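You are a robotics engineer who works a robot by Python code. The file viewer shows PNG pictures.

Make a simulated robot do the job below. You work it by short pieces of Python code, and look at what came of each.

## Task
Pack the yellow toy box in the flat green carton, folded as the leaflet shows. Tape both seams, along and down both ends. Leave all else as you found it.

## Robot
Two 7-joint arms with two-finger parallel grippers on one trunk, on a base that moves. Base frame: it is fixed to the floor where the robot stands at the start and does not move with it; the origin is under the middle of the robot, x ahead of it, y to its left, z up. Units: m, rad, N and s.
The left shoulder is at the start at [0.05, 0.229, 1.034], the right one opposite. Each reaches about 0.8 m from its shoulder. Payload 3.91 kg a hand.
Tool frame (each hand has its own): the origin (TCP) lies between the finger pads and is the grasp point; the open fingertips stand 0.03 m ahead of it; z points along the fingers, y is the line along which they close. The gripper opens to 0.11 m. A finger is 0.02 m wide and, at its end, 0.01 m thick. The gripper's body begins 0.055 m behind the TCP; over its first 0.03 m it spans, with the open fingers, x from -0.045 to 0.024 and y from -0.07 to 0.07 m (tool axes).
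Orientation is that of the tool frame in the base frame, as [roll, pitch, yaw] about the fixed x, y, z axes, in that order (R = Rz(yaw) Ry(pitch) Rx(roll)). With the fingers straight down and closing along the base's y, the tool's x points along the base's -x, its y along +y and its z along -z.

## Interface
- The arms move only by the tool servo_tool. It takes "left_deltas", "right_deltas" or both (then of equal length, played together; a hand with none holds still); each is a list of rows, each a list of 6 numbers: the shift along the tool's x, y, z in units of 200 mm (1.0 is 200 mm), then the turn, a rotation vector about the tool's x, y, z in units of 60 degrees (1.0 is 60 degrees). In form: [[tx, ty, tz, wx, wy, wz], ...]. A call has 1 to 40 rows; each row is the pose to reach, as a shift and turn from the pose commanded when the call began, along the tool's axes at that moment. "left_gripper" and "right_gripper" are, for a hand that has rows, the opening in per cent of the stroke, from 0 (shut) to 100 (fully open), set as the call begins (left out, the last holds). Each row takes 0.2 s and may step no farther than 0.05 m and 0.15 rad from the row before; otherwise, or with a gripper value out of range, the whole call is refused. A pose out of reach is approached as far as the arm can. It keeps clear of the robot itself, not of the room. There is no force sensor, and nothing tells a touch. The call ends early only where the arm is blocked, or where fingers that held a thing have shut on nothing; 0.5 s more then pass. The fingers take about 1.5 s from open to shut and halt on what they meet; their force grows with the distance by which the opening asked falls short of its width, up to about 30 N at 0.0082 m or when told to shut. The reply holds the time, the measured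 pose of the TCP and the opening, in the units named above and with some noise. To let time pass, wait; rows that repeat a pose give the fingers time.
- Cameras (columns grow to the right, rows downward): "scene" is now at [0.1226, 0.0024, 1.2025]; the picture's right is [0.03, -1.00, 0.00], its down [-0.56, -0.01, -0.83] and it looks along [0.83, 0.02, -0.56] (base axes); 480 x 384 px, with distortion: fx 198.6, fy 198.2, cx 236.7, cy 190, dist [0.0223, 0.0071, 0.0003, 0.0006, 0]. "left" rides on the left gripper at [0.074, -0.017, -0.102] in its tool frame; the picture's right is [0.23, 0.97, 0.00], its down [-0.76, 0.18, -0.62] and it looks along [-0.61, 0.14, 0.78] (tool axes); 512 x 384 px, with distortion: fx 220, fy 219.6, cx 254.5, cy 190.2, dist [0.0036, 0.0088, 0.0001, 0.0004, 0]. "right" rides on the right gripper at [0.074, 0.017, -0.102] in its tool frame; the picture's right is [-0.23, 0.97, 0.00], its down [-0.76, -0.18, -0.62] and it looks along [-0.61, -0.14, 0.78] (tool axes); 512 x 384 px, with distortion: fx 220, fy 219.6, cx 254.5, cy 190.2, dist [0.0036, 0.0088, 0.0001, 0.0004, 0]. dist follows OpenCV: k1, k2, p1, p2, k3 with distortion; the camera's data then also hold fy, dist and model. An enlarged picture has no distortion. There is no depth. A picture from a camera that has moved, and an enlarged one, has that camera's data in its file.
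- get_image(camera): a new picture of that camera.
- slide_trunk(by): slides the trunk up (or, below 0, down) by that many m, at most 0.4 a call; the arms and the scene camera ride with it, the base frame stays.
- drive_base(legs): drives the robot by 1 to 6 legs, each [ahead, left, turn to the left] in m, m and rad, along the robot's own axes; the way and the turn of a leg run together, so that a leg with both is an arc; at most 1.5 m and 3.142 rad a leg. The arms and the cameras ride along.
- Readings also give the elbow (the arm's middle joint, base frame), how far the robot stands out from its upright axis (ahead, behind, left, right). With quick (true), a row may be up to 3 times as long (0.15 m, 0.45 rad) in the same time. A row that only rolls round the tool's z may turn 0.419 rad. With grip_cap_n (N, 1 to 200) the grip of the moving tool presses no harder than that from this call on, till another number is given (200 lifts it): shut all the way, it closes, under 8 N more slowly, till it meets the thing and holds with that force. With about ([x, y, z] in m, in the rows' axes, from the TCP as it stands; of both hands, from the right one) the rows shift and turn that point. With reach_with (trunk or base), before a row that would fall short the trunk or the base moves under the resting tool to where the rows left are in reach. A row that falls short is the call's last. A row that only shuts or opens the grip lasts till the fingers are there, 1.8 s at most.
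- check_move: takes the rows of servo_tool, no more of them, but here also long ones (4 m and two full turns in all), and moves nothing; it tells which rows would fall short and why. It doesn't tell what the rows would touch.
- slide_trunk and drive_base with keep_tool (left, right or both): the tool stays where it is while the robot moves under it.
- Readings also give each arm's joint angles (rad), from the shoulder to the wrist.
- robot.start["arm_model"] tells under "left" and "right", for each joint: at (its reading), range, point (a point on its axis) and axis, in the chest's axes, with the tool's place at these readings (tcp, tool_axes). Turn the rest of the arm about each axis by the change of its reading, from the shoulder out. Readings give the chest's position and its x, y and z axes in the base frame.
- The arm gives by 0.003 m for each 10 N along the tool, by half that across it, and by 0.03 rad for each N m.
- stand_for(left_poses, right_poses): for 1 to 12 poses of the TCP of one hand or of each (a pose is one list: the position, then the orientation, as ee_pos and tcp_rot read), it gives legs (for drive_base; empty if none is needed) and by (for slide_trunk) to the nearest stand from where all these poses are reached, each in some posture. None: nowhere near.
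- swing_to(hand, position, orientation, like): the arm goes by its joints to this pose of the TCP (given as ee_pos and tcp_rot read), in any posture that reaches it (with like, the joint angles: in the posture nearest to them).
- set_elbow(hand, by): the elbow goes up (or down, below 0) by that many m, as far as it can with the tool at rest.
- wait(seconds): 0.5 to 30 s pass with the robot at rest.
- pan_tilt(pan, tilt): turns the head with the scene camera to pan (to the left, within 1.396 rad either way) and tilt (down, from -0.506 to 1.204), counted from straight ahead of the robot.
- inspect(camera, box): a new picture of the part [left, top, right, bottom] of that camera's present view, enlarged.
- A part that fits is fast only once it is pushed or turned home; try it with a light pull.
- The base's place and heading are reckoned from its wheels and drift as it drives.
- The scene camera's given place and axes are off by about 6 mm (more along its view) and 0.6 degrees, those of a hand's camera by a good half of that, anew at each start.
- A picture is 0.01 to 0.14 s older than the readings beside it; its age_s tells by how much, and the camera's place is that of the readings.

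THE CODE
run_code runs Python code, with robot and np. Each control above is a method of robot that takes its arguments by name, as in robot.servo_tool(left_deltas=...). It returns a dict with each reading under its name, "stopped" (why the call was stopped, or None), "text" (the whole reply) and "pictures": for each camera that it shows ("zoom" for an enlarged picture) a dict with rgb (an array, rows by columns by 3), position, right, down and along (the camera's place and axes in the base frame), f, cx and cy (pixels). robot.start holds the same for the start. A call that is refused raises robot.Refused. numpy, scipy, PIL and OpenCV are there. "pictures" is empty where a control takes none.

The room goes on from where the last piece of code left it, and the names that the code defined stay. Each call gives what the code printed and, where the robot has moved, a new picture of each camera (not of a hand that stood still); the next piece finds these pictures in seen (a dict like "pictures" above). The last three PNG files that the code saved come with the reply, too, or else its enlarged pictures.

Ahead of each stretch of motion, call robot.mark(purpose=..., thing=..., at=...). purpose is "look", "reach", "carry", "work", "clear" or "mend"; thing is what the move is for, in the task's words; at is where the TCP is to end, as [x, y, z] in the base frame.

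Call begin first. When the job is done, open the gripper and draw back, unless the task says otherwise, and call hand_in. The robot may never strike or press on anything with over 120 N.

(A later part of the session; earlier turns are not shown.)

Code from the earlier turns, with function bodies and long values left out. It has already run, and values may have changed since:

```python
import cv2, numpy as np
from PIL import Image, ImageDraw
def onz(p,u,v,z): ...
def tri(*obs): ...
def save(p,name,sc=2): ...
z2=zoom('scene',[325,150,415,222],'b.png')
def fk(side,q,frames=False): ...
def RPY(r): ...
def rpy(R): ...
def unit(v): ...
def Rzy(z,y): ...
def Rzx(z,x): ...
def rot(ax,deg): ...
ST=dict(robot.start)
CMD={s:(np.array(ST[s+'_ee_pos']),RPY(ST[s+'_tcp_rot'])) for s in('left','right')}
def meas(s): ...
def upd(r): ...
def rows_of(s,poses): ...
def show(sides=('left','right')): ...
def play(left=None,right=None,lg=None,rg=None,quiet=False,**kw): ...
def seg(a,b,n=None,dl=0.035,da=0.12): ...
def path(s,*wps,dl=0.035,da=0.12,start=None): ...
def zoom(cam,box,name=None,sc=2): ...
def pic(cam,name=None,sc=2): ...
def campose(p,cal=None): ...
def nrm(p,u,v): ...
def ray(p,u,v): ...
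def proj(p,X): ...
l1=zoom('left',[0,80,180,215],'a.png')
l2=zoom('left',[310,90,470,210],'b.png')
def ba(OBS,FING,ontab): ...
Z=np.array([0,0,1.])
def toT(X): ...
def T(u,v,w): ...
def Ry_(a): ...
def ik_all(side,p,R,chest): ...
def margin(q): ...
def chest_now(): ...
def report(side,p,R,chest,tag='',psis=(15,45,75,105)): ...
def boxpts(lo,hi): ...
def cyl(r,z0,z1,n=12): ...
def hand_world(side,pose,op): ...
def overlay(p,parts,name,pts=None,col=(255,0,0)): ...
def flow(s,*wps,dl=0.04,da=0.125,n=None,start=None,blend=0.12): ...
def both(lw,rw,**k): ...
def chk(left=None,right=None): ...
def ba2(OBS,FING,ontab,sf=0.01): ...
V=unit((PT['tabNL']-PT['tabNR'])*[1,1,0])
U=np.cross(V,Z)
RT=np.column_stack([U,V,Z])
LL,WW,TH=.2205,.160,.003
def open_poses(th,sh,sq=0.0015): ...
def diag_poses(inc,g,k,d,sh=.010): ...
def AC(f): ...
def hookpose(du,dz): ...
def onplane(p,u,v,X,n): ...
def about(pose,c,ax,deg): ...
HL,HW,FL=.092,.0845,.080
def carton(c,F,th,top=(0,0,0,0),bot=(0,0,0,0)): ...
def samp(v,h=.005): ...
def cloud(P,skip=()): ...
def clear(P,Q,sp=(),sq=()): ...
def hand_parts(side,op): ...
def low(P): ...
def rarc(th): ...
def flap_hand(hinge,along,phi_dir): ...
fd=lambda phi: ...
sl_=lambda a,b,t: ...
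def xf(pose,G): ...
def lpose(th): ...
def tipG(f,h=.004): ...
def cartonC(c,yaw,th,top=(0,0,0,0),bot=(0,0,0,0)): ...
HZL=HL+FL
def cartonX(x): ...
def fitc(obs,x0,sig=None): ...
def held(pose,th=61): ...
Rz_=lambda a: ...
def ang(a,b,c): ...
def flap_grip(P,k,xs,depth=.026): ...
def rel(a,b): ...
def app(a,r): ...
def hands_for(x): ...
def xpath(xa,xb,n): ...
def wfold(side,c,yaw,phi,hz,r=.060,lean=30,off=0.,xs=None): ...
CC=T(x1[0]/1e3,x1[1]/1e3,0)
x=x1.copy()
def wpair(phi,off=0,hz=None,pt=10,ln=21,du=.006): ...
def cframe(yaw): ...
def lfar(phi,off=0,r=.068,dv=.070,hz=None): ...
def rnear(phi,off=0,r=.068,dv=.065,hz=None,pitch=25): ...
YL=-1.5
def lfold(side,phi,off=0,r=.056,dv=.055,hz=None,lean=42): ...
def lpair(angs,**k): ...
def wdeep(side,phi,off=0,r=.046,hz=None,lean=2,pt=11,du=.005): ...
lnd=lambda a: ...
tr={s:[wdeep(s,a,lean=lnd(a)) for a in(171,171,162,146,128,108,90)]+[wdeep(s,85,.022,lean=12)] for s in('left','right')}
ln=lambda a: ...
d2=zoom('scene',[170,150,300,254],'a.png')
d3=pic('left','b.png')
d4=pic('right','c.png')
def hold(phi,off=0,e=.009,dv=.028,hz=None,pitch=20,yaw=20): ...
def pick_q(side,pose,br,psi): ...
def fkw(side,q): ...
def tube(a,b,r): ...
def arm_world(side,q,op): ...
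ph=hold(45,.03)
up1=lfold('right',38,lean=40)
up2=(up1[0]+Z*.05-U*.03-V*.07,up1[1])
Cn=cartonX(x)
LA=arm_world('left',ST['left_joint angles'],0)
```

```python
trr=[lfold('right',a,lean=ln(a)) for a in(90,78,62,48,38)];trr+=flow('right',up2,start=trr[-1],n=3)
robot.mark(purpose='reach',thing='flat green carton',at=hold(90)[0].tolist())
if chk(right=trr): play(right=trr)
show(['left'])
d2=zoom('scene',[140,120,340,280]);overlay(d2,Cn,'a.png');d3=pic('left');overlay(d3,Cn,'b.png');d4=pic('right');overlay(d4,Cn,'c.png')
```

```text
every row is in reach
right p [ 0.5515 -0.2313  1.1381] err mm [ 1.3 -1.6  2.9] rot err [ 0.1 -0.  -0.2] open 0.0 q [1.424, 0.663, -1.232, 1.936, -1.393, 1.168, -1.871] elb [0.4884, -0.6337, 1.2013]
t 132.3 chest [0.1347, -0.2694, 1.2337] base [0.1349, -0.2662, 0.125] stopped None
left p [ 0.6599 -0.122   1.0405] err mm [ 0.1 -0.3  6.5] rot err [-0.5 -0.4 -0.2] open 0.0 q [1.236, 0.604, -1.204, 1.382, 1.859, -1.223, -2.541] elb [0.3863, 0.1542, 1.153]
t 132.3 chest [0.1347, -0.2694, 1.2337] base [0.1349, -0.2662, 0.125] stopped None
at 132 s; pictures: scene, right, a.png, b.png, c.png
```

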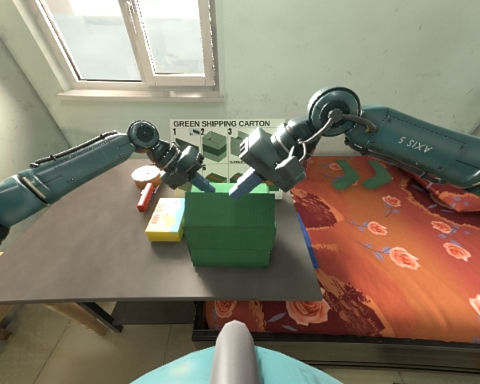

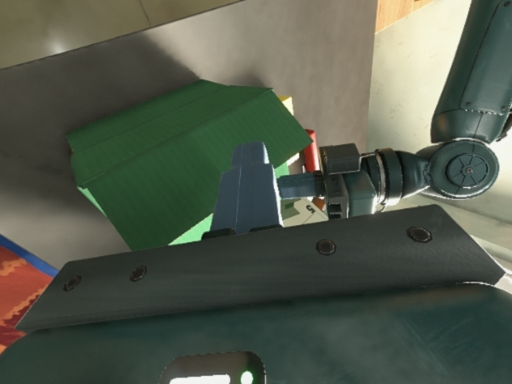

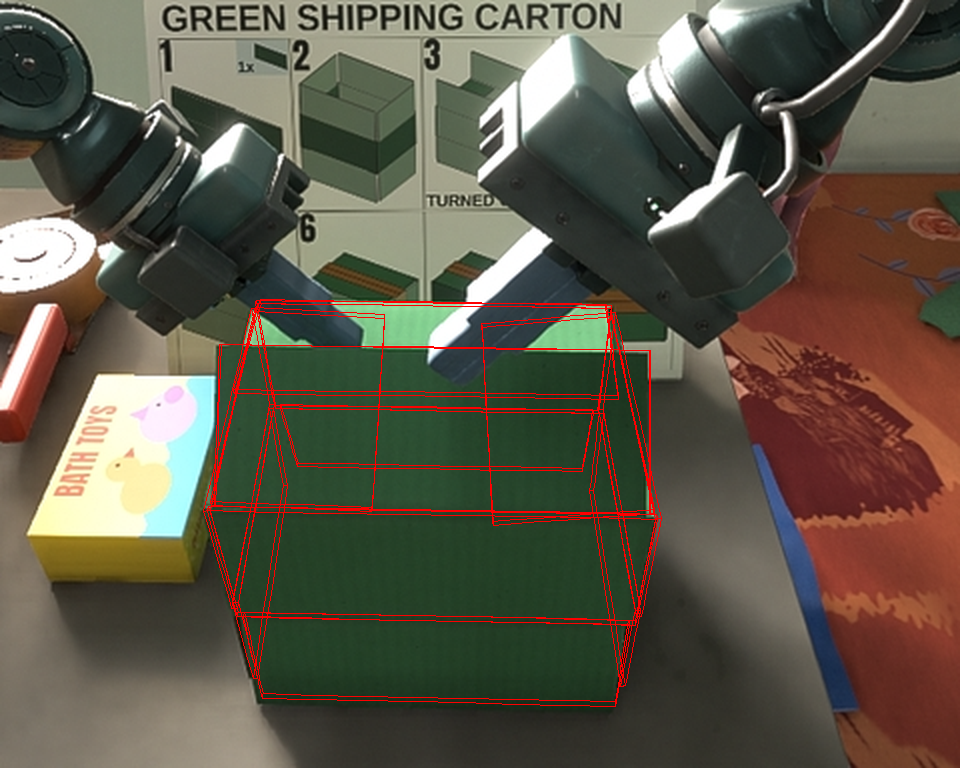

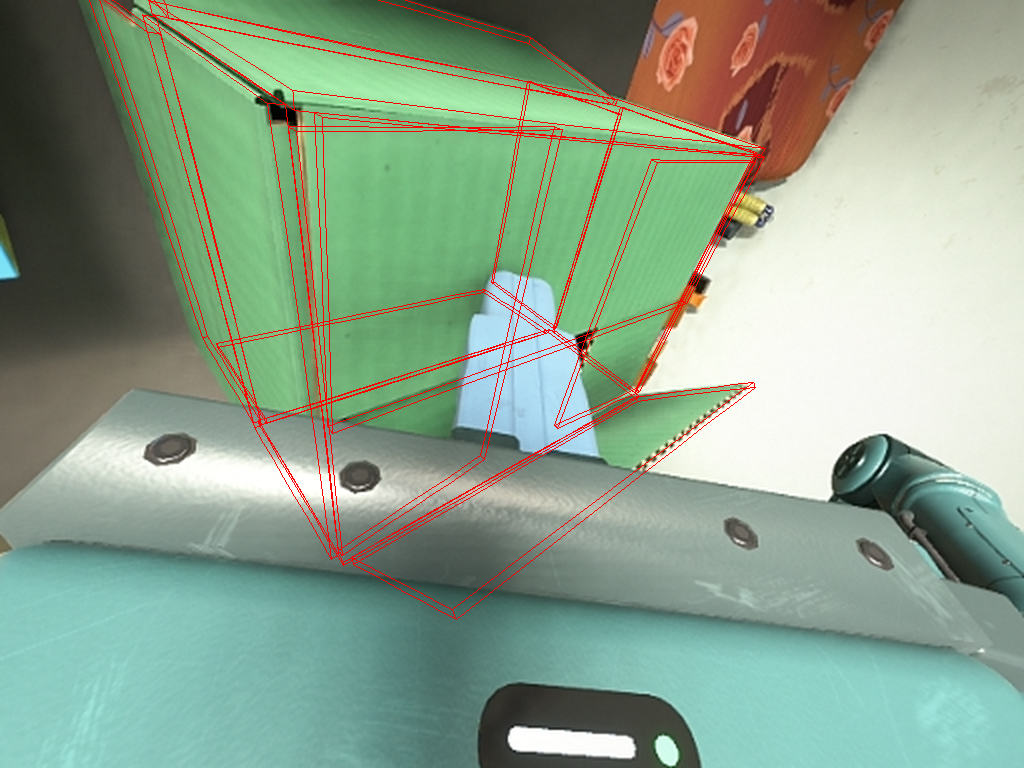

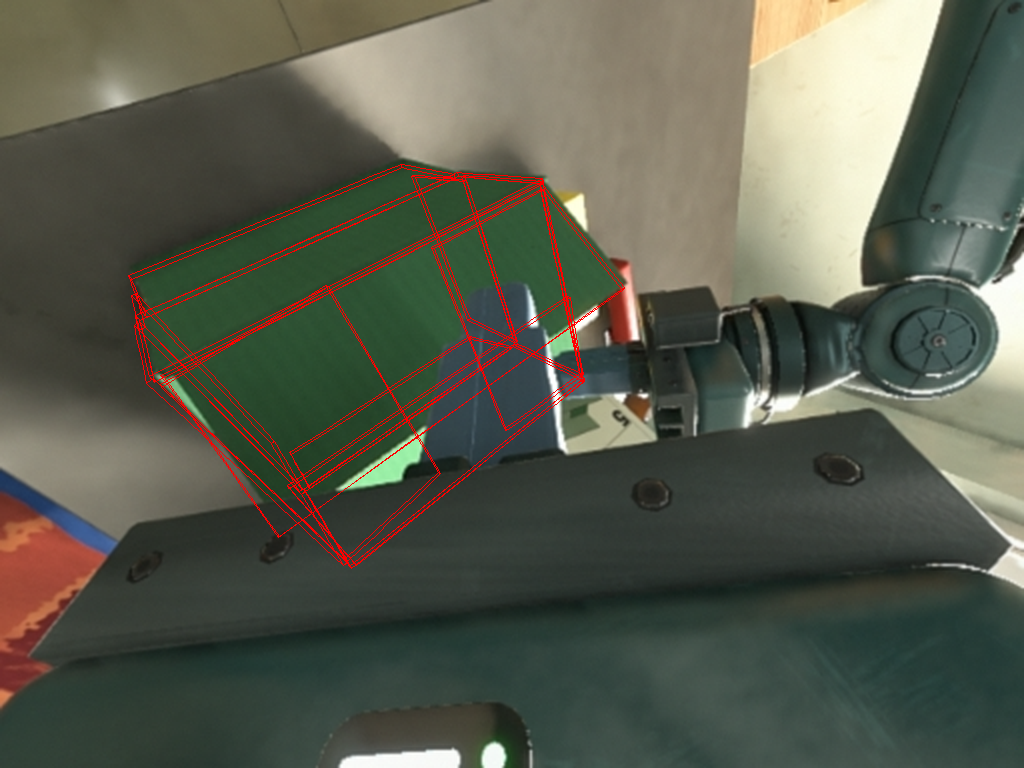

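```python
def swing(side,pose,q):
    r=robot.swing_to(hand=side,position=[float(a) for a in pose[0]],orientation=rpy(pose[1]),like=[float(a) for a in q]);upd(r)
    CMD[side]=pose if not r['stopped'] else meas(side);show([side])
tgt=(ph[0]+Z*.035-V*.03,ph[1])
swing('right',tgt,pick_q('right',tgt,0,72))
d2=zoom('scene',[140,120,340,280]);overlay(d2,Cn,'a.png');d4=pic('right');overlay(d4,Cn,'c.png')
```

```text
right p [ 0.5936 -0.2093  1.1505] err mm [-0.9 -0.1 -0.2] rot err [ 0.2  0.2 -0.2] open 0.0 q [1.445, 0.482, -1.541, 2.248, 0.234, -1.449, -1.534] elb [0.5072, -0.5793, 1.2012]
t 136.1 chest [0.1347, -0.2695, 1.2336] base [0.1349, -0.2662, 0.125] stopped None
at 136 s; pictures: scene, right, a.png, c.png
```

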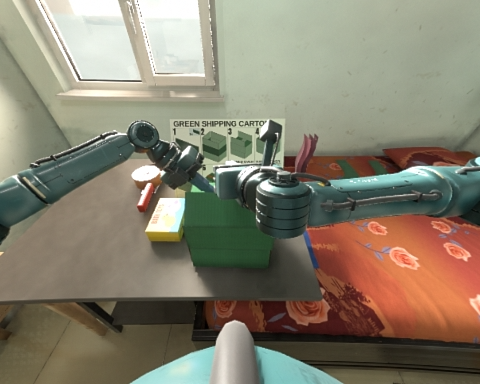

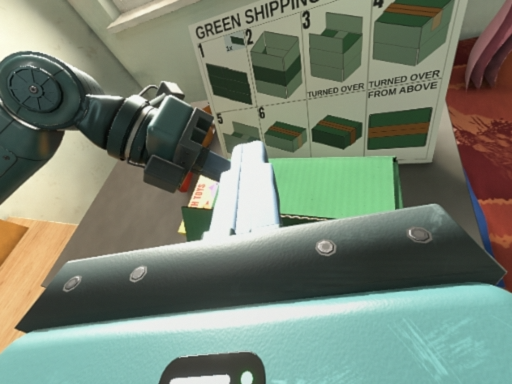

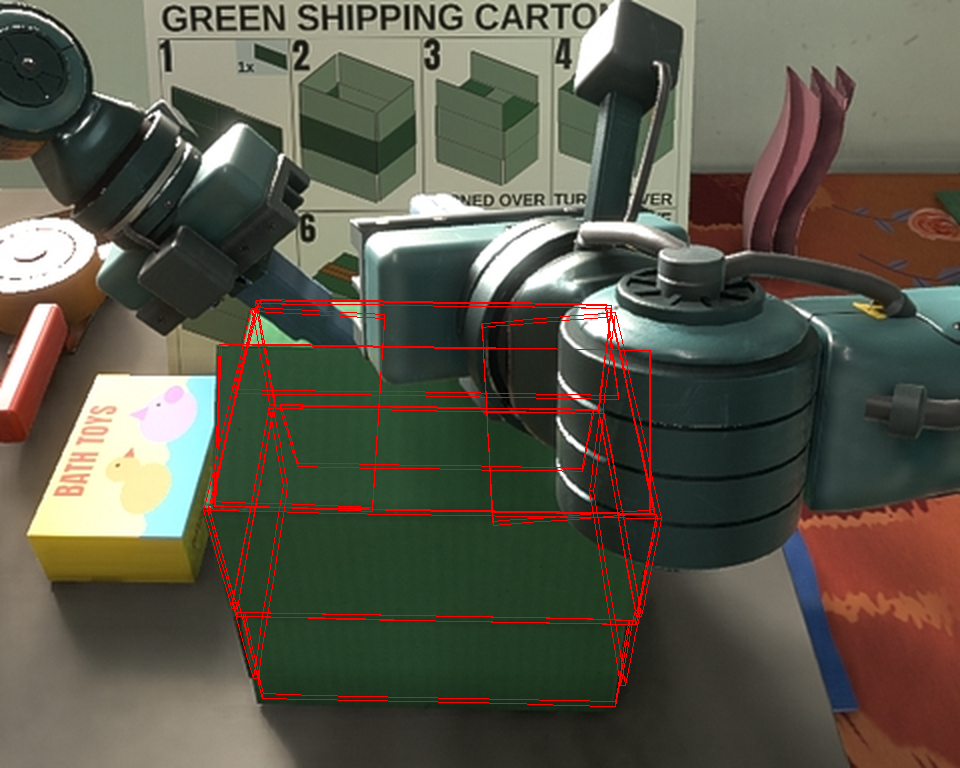

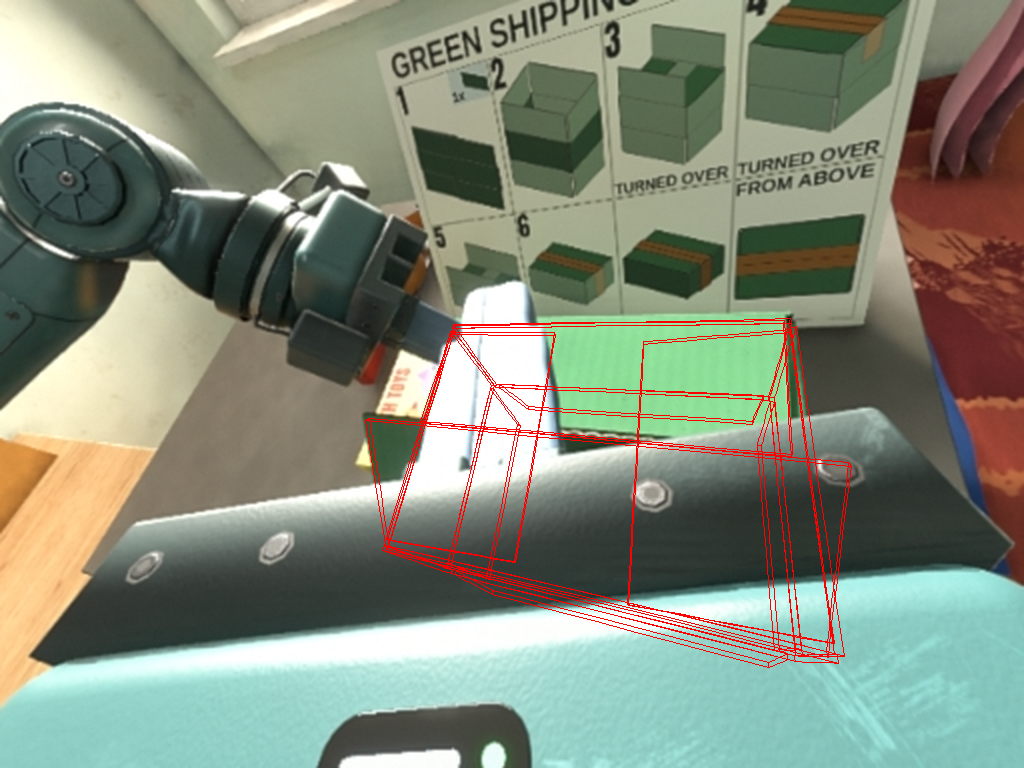

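```python
kw=dict(e=.009,pitch=24)
trr=flow('right',hold(45,.012,**kw),n=3)+[hold(a,-d,dv=.028+dv,**kw) for a,d,dv in((47,.001,0),(56,.003,.001),(67,.004,.002),(78,.005,.003),(85,.006,.004),(88,.007,.004))]
x[[7,9]]=(88,90);Cn=cartonX(x)
h=hand_world('right',hold(88,**kw),0);print(clear(h,Cn,sp=('f',)),clear(h,LA))
robot.mark(purpose='work',thing='flat green carton',at=trr[-1][0].tolist())
if chk(right=trr): play(right=trr)
show(['left'])
d2=zoom('scene',[170,150,300,254],'a.png');d3=pic('left','b.png');d4=zoom('right',[130,60,430,285],'c.png')
for s in CMD: print(s,low(hand_world(s,meas(s),0)))
```

```text
8 rail/t0 12 f-tip/f+tip
every row is in reach
right p [ 0.6184 -0.1738  1.0334] err mm [ 1.5 -0.8  6.6] rot err [ 0.  -0.3 -0.2] open 0.0 q [1.251, 0.367, -1.689, 1.977, 0.012, -1.288, -1.44] elb [0.5036, -0.5495, 1.1367]
t 138.2 chest [0.1336, -0.27, 1.2335] base [0.135, -0.2663, 0.125] stopped None
left p [ 0.658  -0.1231  1.0407] err mm [-1.8 -1.4  6.7] rot err [-0.5 -0.4 -0.2] open 0.0 q [1.234, 0.606, -1.204, 1.382, 1.859, -1.222, -2.543] elb [0.3863, 0.1542, 1.153]
t 138.2 chest [0.1336, -0.27, 1.2335] base [0.135, -0.2663, 0.125] stopped None
left 171 f-tip
right 172 f+tip
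at 138 s; pictures: scene, right, a.png, b.png, c.png
```

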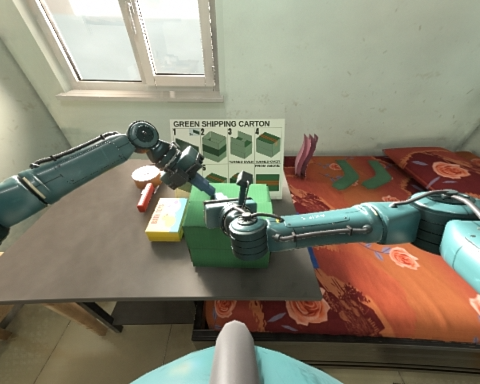

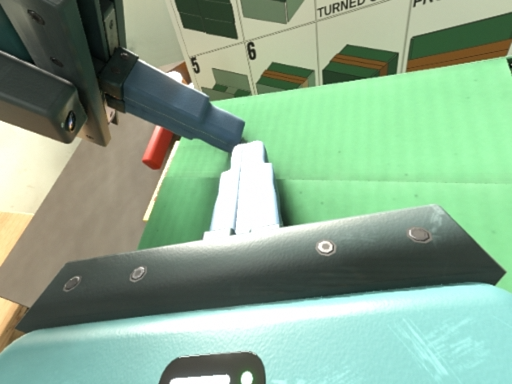

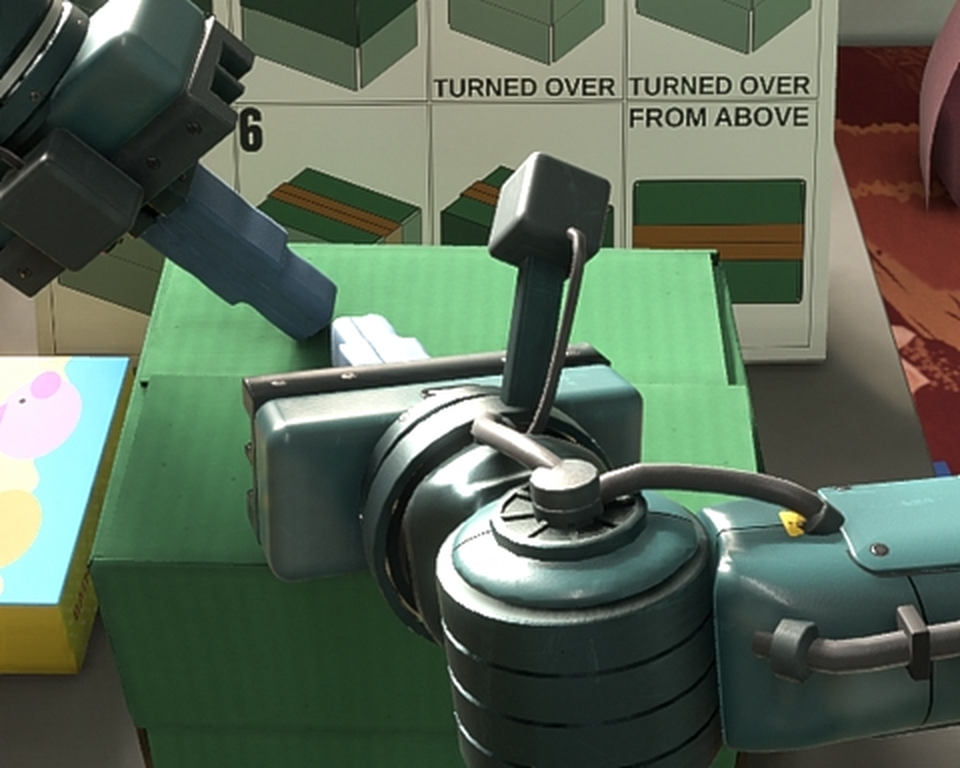

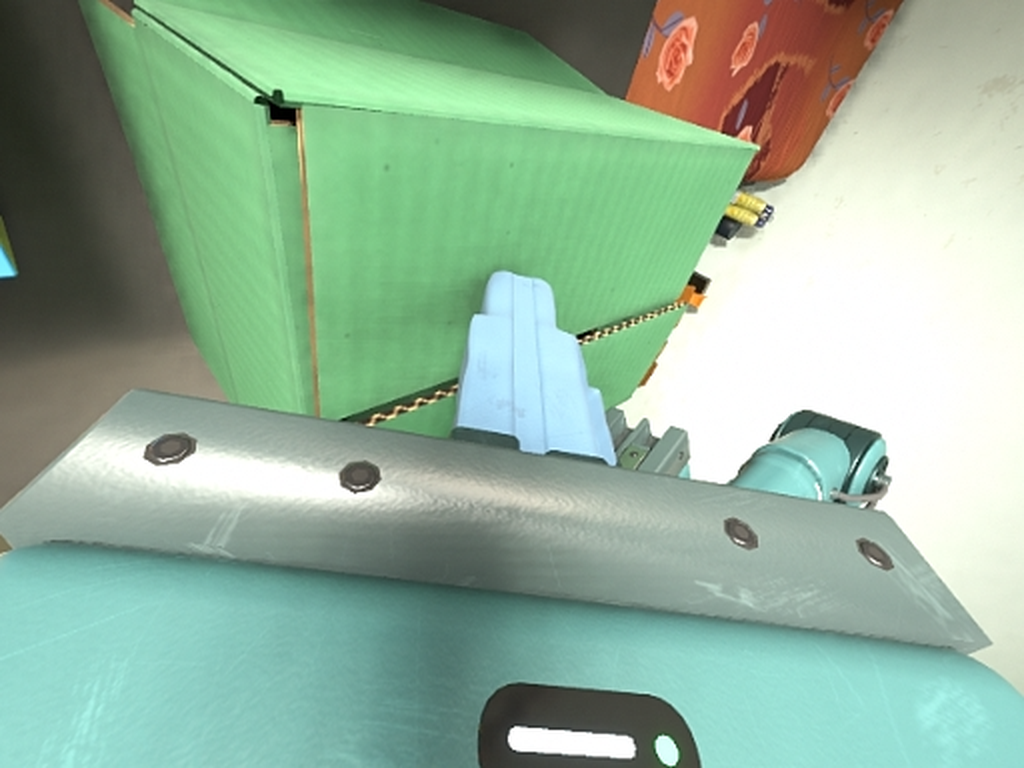

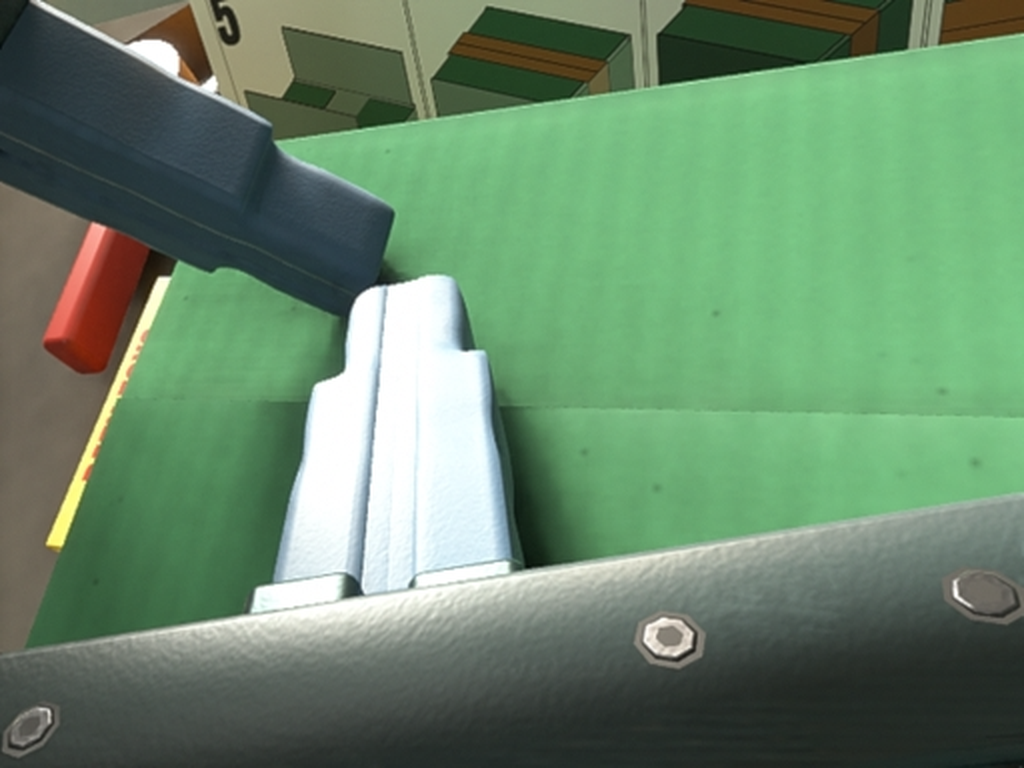

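```python
import time, inspect as _i
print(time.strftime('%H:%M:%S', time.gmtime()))
show()
ps=pic('scene','s0'); pl=pic('left','l0'); pr=pic('right','r0')
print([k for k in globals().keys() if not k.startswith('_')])
```

```text
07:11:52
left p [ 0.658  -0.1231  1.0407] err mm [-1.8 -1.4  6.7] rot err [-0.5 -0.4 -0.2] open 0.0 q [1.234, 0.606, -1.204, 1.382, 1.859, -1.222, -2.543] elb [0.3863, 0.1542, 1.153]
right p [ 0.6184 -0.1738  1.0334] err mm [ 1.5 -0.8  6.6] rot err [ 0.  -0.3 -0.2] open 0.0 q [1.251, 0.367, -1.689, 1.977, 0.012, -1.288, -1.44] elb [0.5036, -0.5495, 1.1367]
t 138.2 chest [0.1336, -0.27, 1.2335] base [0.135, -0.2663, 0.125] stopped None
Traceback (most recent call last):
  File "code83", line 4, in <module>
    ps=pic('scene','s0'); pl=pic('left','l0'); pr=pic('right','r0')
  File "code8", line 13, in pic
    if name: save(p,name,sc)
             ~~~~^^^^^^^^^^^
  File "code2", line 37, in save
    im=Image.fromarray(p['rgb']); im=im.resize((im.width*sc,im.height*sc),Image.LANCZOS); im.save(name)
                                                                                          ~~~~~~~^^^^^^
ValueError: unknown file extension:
at 138 s; pictures: none, as the robot has not moved
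```

```python
ps=pic('scene','s0.png'); pl=pic('left','l0.png'); pr=pic('right','r0.png')
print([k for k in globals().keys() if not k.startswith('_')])
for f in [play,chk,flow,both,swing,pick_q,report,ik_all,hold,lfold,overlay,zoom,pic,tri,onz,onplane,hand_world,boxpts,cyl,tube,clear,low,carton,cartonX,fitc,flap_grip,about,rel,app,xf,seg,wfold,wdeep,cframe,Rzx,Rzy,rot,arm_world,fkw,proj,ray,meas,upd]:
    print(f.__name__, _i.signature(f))
```

```text
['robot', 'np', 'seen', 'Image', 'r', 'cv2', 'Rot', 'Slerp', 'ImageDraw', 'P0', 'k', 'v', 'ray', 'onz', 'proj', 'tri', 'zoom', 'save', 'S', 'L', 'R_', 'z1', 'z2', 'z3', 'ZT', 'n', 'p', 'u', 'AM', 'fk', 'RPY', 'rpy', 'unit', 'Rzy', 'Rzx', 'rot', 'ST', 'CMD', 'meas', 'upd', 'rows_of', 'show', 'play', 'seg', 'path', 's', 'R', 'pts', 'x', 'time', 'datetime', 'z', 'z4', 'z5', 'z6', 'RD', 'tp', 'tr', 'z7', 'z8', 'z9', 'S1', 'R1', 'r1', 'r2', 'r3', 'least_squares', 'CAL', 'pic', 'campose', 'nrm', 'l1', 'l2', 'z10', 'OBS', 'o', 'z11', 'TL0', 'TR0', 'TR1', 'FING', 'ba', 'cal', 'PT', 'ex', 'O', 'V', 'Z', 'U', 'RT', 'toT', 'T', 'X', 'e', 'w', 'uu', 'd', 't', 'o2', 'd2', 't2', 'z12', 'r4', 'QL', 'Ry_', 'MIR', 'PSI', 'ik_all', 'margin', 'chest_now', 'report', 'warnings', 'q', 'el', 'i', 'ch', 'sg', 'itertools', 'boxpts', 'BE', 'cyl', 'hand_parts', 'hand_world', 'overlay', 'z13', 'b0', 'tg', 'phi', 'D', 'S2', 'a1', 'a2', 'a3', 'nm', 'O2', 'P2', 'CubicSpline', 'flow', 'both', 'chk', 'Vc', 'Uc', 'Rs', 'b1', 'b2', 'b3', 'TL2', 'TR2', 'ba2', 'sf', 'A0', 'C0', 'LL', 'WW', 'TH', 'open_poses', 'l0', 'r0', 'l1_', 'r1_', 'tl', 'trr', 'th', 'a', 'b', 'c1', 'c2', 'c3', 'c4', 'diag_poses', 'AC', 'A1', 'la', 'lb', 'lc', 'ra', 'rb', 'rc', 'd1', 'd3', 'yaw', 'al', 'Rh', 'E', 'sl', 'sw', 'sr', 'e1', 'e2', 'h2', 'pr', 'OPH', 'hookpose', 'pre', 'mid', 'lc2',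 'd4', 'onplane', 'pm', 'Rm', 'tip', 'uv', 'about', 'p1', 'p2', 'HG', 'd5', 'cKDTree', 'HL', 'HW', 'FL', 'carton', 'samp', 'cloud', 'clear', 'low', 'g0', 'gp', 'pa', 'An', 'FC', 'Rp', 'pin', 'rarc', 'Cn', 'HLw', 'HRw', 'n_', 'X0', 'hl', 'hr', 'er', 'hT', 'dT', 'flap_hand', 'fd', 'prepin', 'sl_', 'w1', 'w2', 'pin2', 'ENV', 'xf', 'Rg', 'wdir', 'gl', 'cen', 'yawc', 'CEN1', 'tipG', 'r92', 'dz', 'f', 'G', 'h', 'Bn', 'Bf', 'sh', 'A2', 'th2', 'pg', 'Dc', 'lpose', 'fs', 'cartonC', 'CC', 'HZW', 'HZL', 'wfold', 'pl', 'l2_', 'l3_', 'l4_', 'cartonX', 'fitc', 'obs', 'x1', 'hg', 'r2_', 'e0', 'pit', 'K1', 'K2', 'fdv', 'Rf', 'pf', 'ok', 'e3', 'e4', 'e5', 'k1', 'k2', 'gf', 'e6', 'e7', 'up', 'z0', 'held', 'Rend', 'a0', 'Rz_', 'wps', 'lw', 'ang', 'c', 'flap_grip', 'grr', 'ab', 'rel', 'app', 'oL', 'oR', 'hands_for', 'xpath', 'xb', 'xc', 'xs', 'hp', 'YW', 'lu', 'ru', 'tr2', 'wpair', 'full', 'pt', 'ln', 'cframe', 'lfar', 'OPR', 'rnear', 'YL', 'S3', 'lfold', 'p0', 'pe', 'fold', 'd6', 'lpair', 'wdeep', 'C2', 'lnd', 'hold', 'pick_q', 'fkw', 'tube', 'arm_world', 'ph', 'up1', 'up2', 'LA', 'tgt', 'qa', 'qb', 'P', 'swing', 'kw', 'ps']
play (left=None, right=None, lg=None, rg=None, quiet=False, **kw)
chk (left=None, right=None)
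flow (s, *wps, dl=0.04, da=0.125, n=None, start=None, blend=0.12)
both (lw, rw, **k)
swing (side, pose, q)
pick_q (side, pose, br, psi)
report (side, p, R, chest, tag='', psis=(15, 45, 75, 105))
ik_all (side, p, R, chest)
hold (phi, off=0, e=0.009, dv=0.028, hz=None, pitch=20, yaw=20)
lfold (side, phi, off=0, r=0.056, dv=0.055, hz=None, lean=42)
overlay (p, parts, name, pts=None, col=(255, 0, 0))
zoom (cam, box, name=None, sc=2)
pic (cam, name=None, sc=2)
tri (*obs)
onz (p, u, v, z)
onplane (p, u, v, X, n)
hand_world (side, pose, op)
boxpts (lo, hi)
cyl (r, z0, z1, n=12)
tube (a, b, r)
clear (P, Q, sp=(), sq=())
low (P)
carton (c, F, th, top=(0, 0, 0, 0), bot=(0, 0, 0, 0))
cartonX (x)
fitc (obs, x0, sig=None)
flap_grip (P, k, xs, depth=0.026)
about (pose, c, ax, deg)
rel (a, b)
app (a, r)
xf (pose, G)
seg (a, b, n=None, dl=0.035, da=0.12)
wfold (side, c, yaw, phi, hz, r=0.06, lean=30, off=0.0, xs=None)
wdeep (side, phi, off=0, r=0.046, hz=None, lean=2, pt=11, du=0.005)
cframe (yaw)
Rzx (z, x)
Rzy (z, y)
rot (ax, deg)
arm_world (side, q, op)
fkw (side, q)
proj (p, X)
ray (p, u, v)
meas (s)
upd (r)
at 138 s; pictures: s0.png, l0.png, r0.png
```

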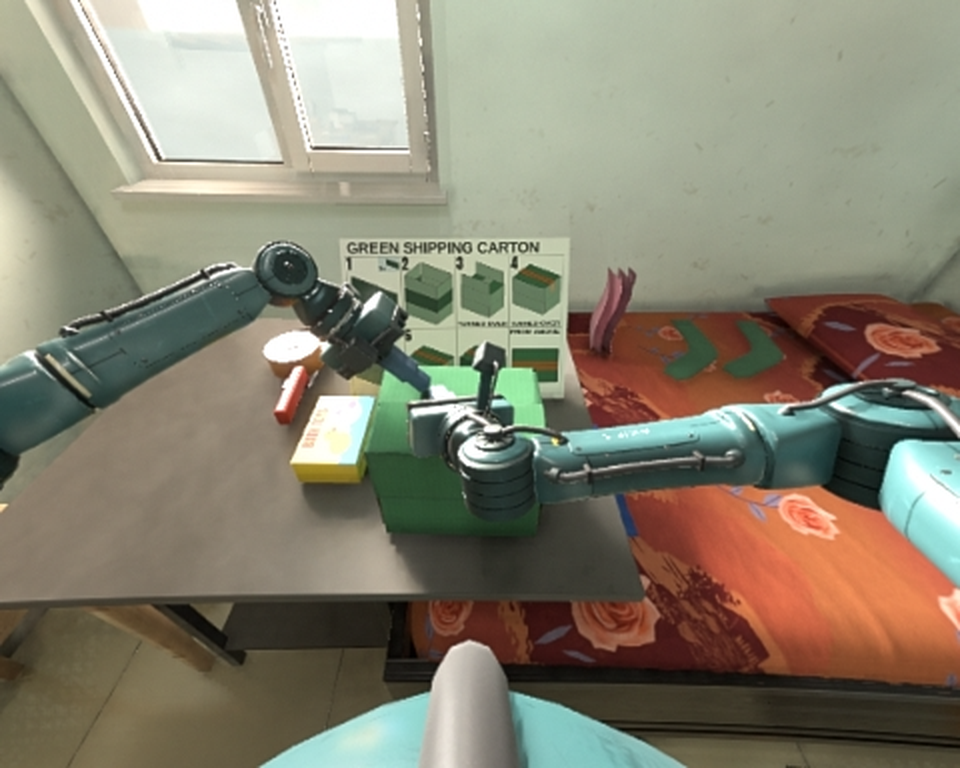

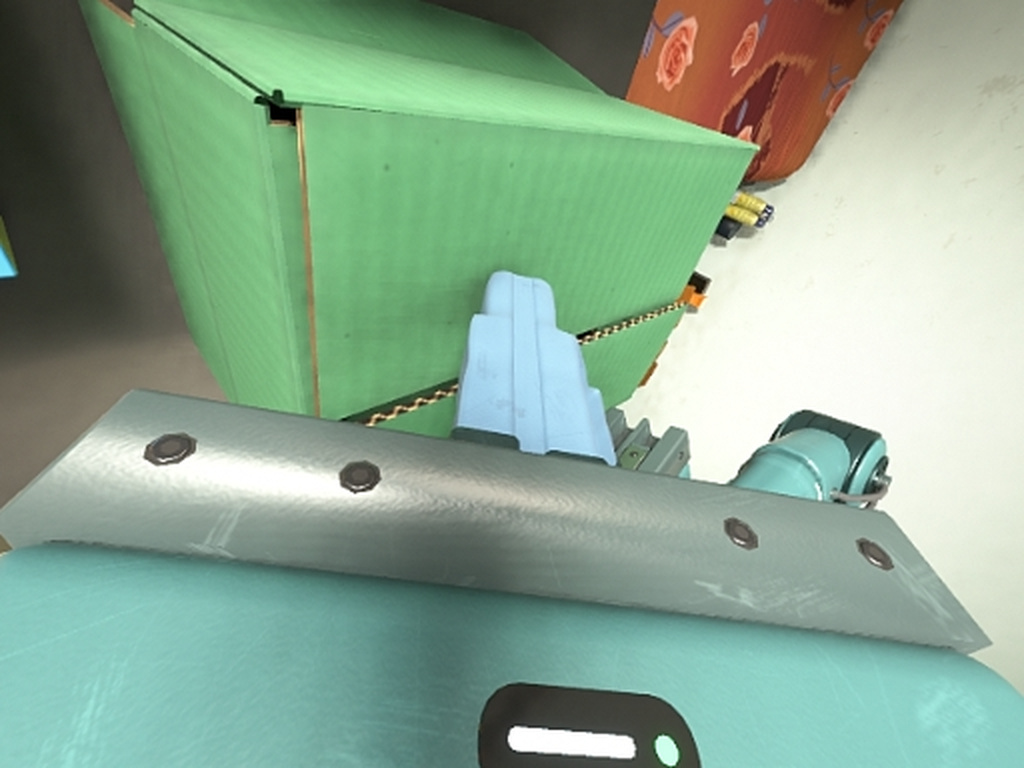

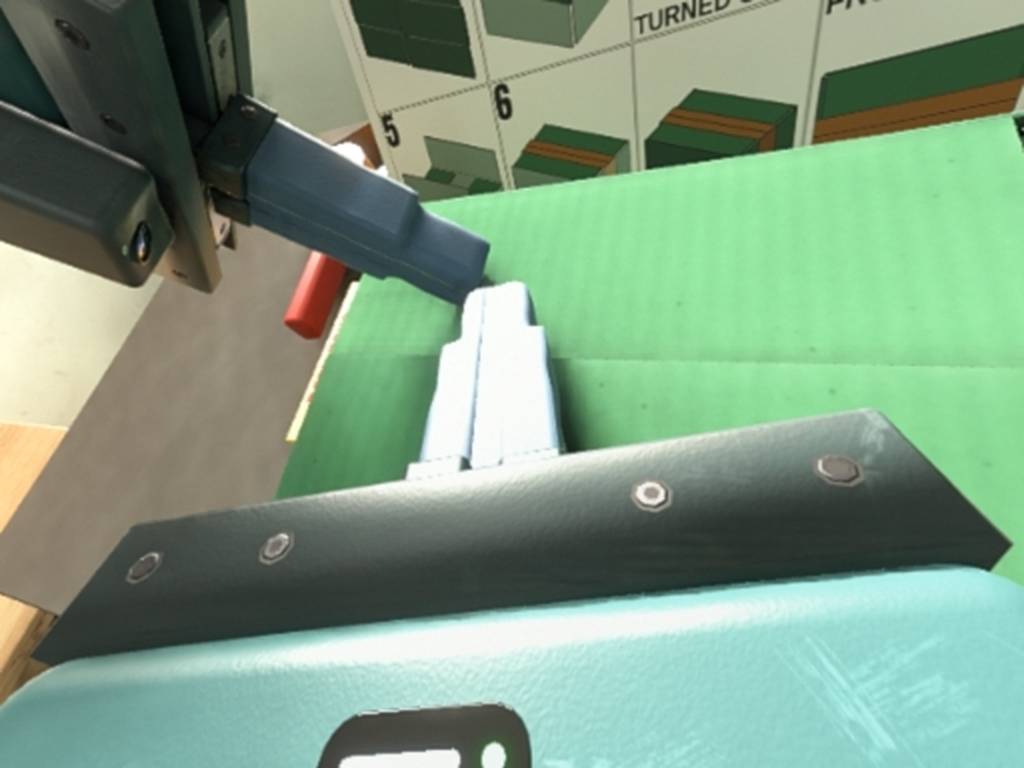

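```python
zg=zoom('scene',[115,150,185,220],'zg.png')
zl=zoom('scene',[165,115,290,205],'zl.png')
import os
print(sorted(os.listdir('.')))
for nm_ in ['z1','z2','z3','z4','z5','z6','z7','z8','z9','z10','z11','z12','z13','l1','l2','r1','r2','r3','r4','S','S1','S2','S3','L']:
    g=globals()[nm_]
    if isinstance(g,dict) and 'rgb' in g:
        print(nm_, np.round(toT(np.array(g['position'])),3), np.round(RT.T@np.array(g['along']),2), round(g['f']), g['rgb'].shape)
```

```text
['.link', '.mark', '.new', '.shown', 'a.png', 'b.png', 'c.png', 'l0.png', 'now.json', 'pics', 'printed.txt', 'r0.png', 's0.png', 'zg.png', 'zl.png']
z1 [-0.313  0.493  0.363] [ 0.82 -0.08 -0.56] 1120 (384, 480, 3)
z2 [-0.313  0.493  0.363] [ 0.82 -0.08 -0.56] 1063 (384, 480, 3)
z3 [-0.313  0.493  0.363] [ 0.82 -0.08 -0.56] 1361 (384, 480, 3)
z4 [-0.186  0.382  0.321] [ 0.59 -0.21 -0.78] 868 (384, 512, 3)
z5 [-0.313  0.493  0.363] [ 0.82 -0.08 -0.56] 1195 (384, 480, 3)
z6 [-0.313  0.493  0.363] [ 0.82 -0.08 -0.56] 1189 (384, 480, 3)
z7 [-0.313  0.493  0.362] [ 0.82 -0.08 -0.56] 1198 (384, 480, 3)
z8 [-0.313  0.493  0.362] [ 0.82 -0.08 -0.56] 710 (384, 480, 3)
z9 [-0.313  0.493  0.362] [ 0.82 -0.08 -0.56] 959 (384, 480, 3)
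z10 [-0.313  0.493  0.362] [ 0.82 -0.08 -0.56] 796 (384, 480, 3)
z11 [-0.313  0.493  0.362] [ 0.82 -0.08 -0.56] 1204 (384, 480, 3)
z12 [-0.313  0.493  0.362] [ 0.82 -0.08 -0.56] 2383 (384, 480, 3)
z13 [-0.313  0.493  0.362] [ 0.82 -0.08 -0.56] 482 (384, 480, 3)
l1 [-0.071  0.649  0.292] [ 0.62  0.07 -0.78] 626 (384, 512, 3)
l2 [-0.071  0.649  0.292] [ 0.62  0.07 -0.78] 703 (384, 512, 3)
r1 [-0.174  0.026  0.252] [ 0.84 -0.   -0.54] 861 (384, 512, 3)
r2 [-0.174  0.026  0.252] [ 0.84 -0.   -0.54] 1127 (384, 512, 3)
r3 [-0.174  0.026  0.252] [ 0.84 -0.   -0.54] 627 (384, 512, 3)
r4 [-0.174  0.026  0.252] [ 0.84 -0.   -0.54] 1407 (384, 512, 3)
S [-0.313  0.493  0.363] [ 0.82 -0.08 -0.56] 199 (384, 480, 3)
S1 [-0.313  0.493  0.362] [ 0.82 -0.08 -0.56] 199 (384, 480, 3)
S2 [-0.216  0.222  0.478] [ 0.73  0.   -0.68] 199 (384, 480, 3)
S3 [-0.214  0.223  0.55 ] [ 0.75  0.   -0.66] 199 (384, 480, 3)
L [-0.072  0.648  0.292] [ 0.62  0.07 -0.78] 220 (384, 512, 3)
at 138 s; pictures: zg.png, zl.png
```

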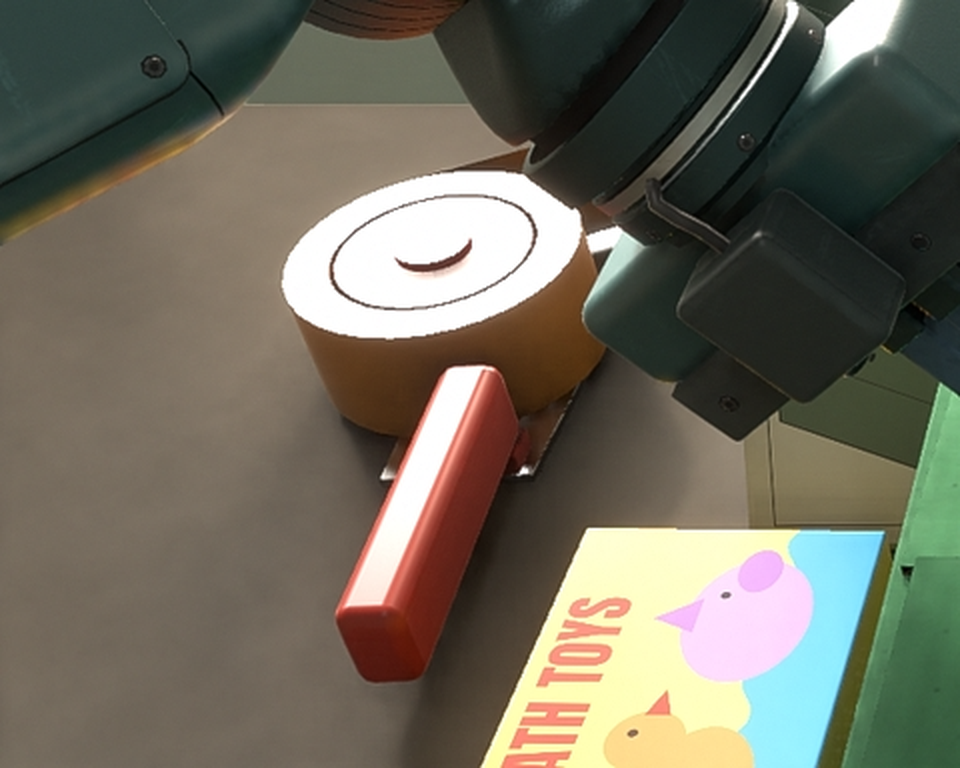

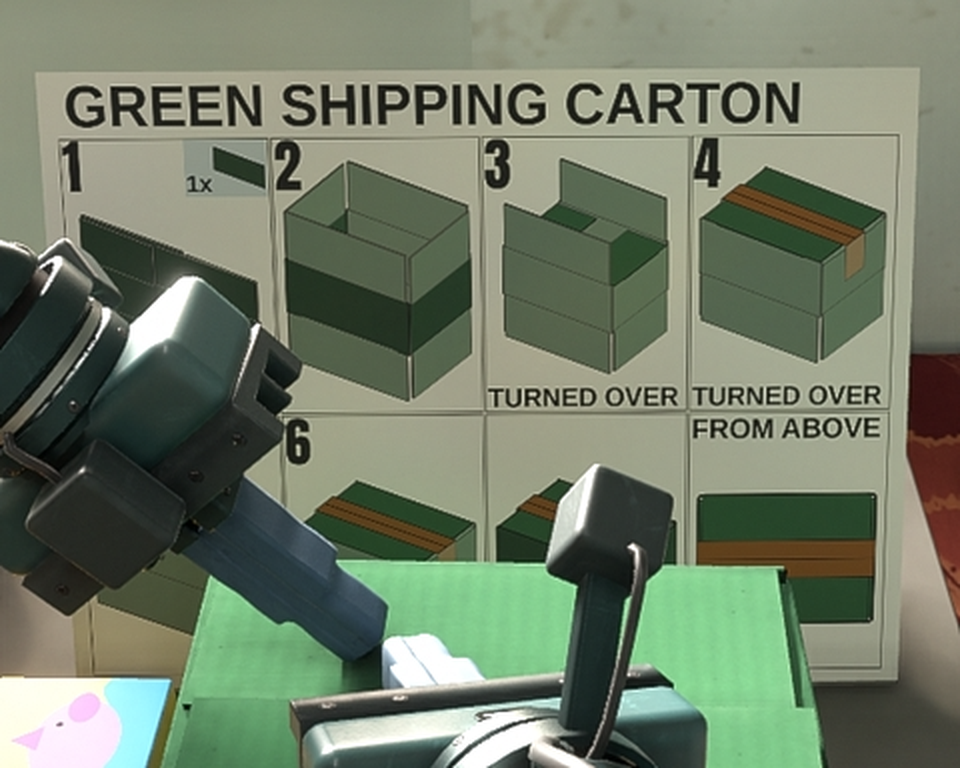

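```python
save(l1,'a.png'); save(l2,'b.png'); save(z2,'c.png')
print(os.listdir('pics')[:10], len(os.listdir('pics')))
```

```text
['001_scene.png', '122_zoom.png', '272_zoom.png', '178_left.png', '273_left.json', '257_scene.png', '050_zoom.json', '291_scene.json', '139_right.png', '123_left.png'] 620
at 138 s; pictures: a.png, b.png, c.png
```

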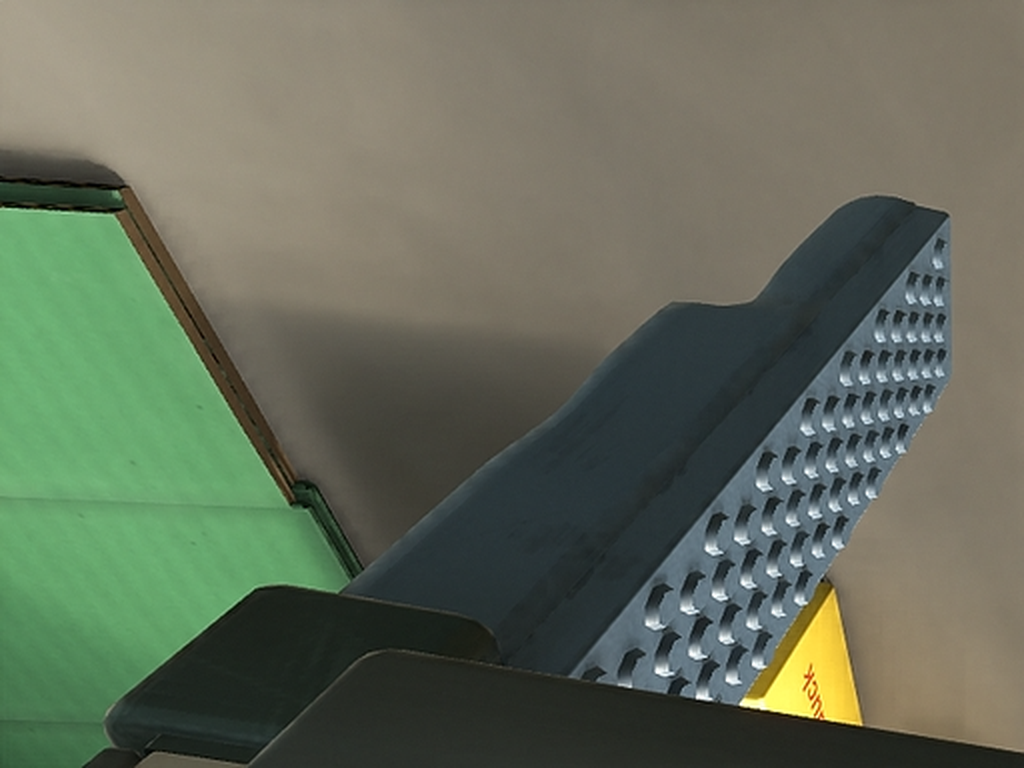

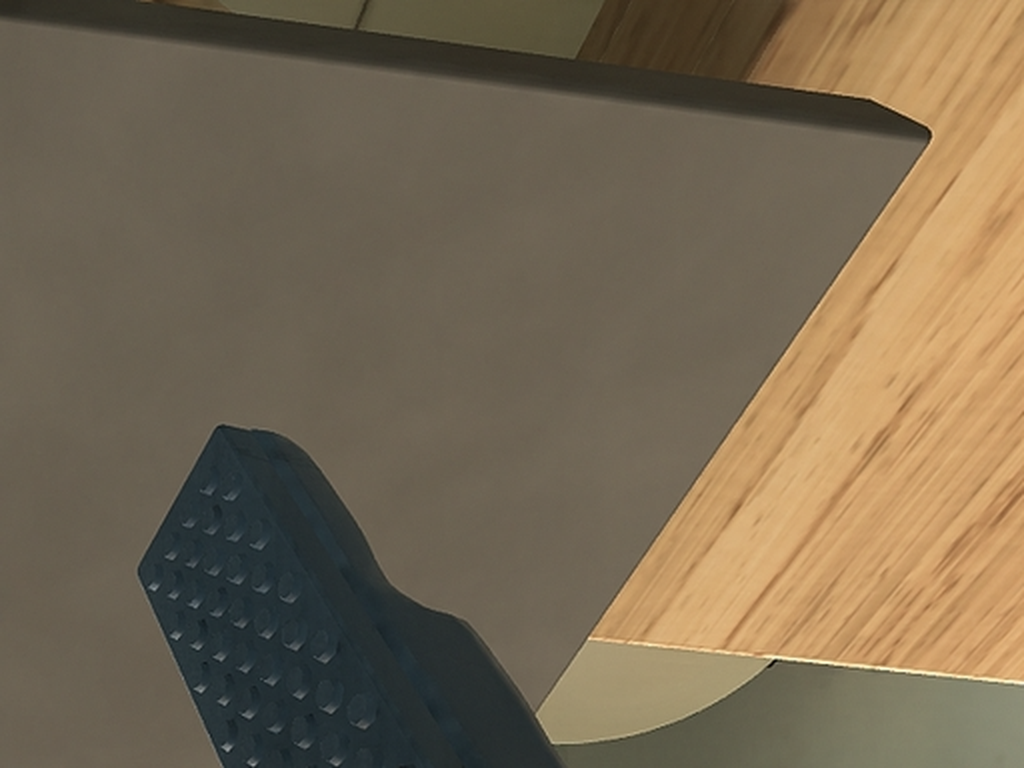

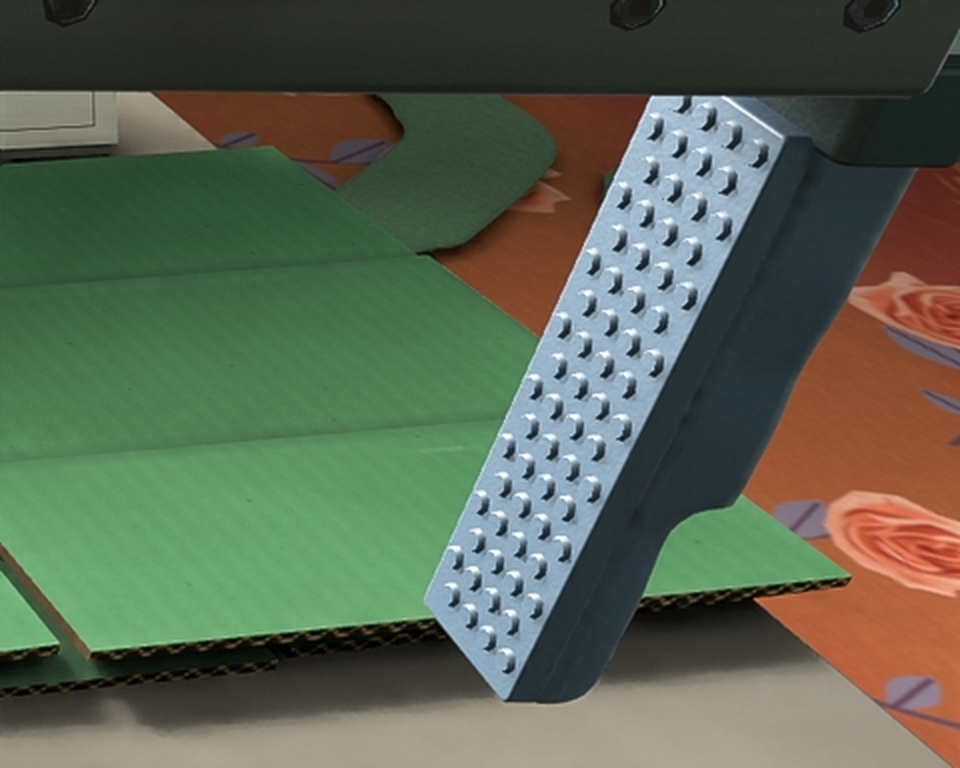

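```python
names=[n_ for n_ in ['z1','z3','z4','z5','z6','z7','z8','z9','z10','z11','z12','z13','r1','r2','r3','r4'] if isinstance(globals()[n_],dict)]
W_=Image.new('RGB',(4*300,4*230))
dr=ImageDraw.Draw(W_)
for i_,n_ in enumerate(names):
    W_.paste(Image.fromarray(globals()[n_]['rgb']).resize((300,230)),((i_%4)*300,(i_//4)*230)); dr.text(((i_%4)*300+4,(i_//4)*230+4),n_,fill=(255,0,0))
W_.save('a.png')
```

```text
at 138 s; pictures: a.png
```

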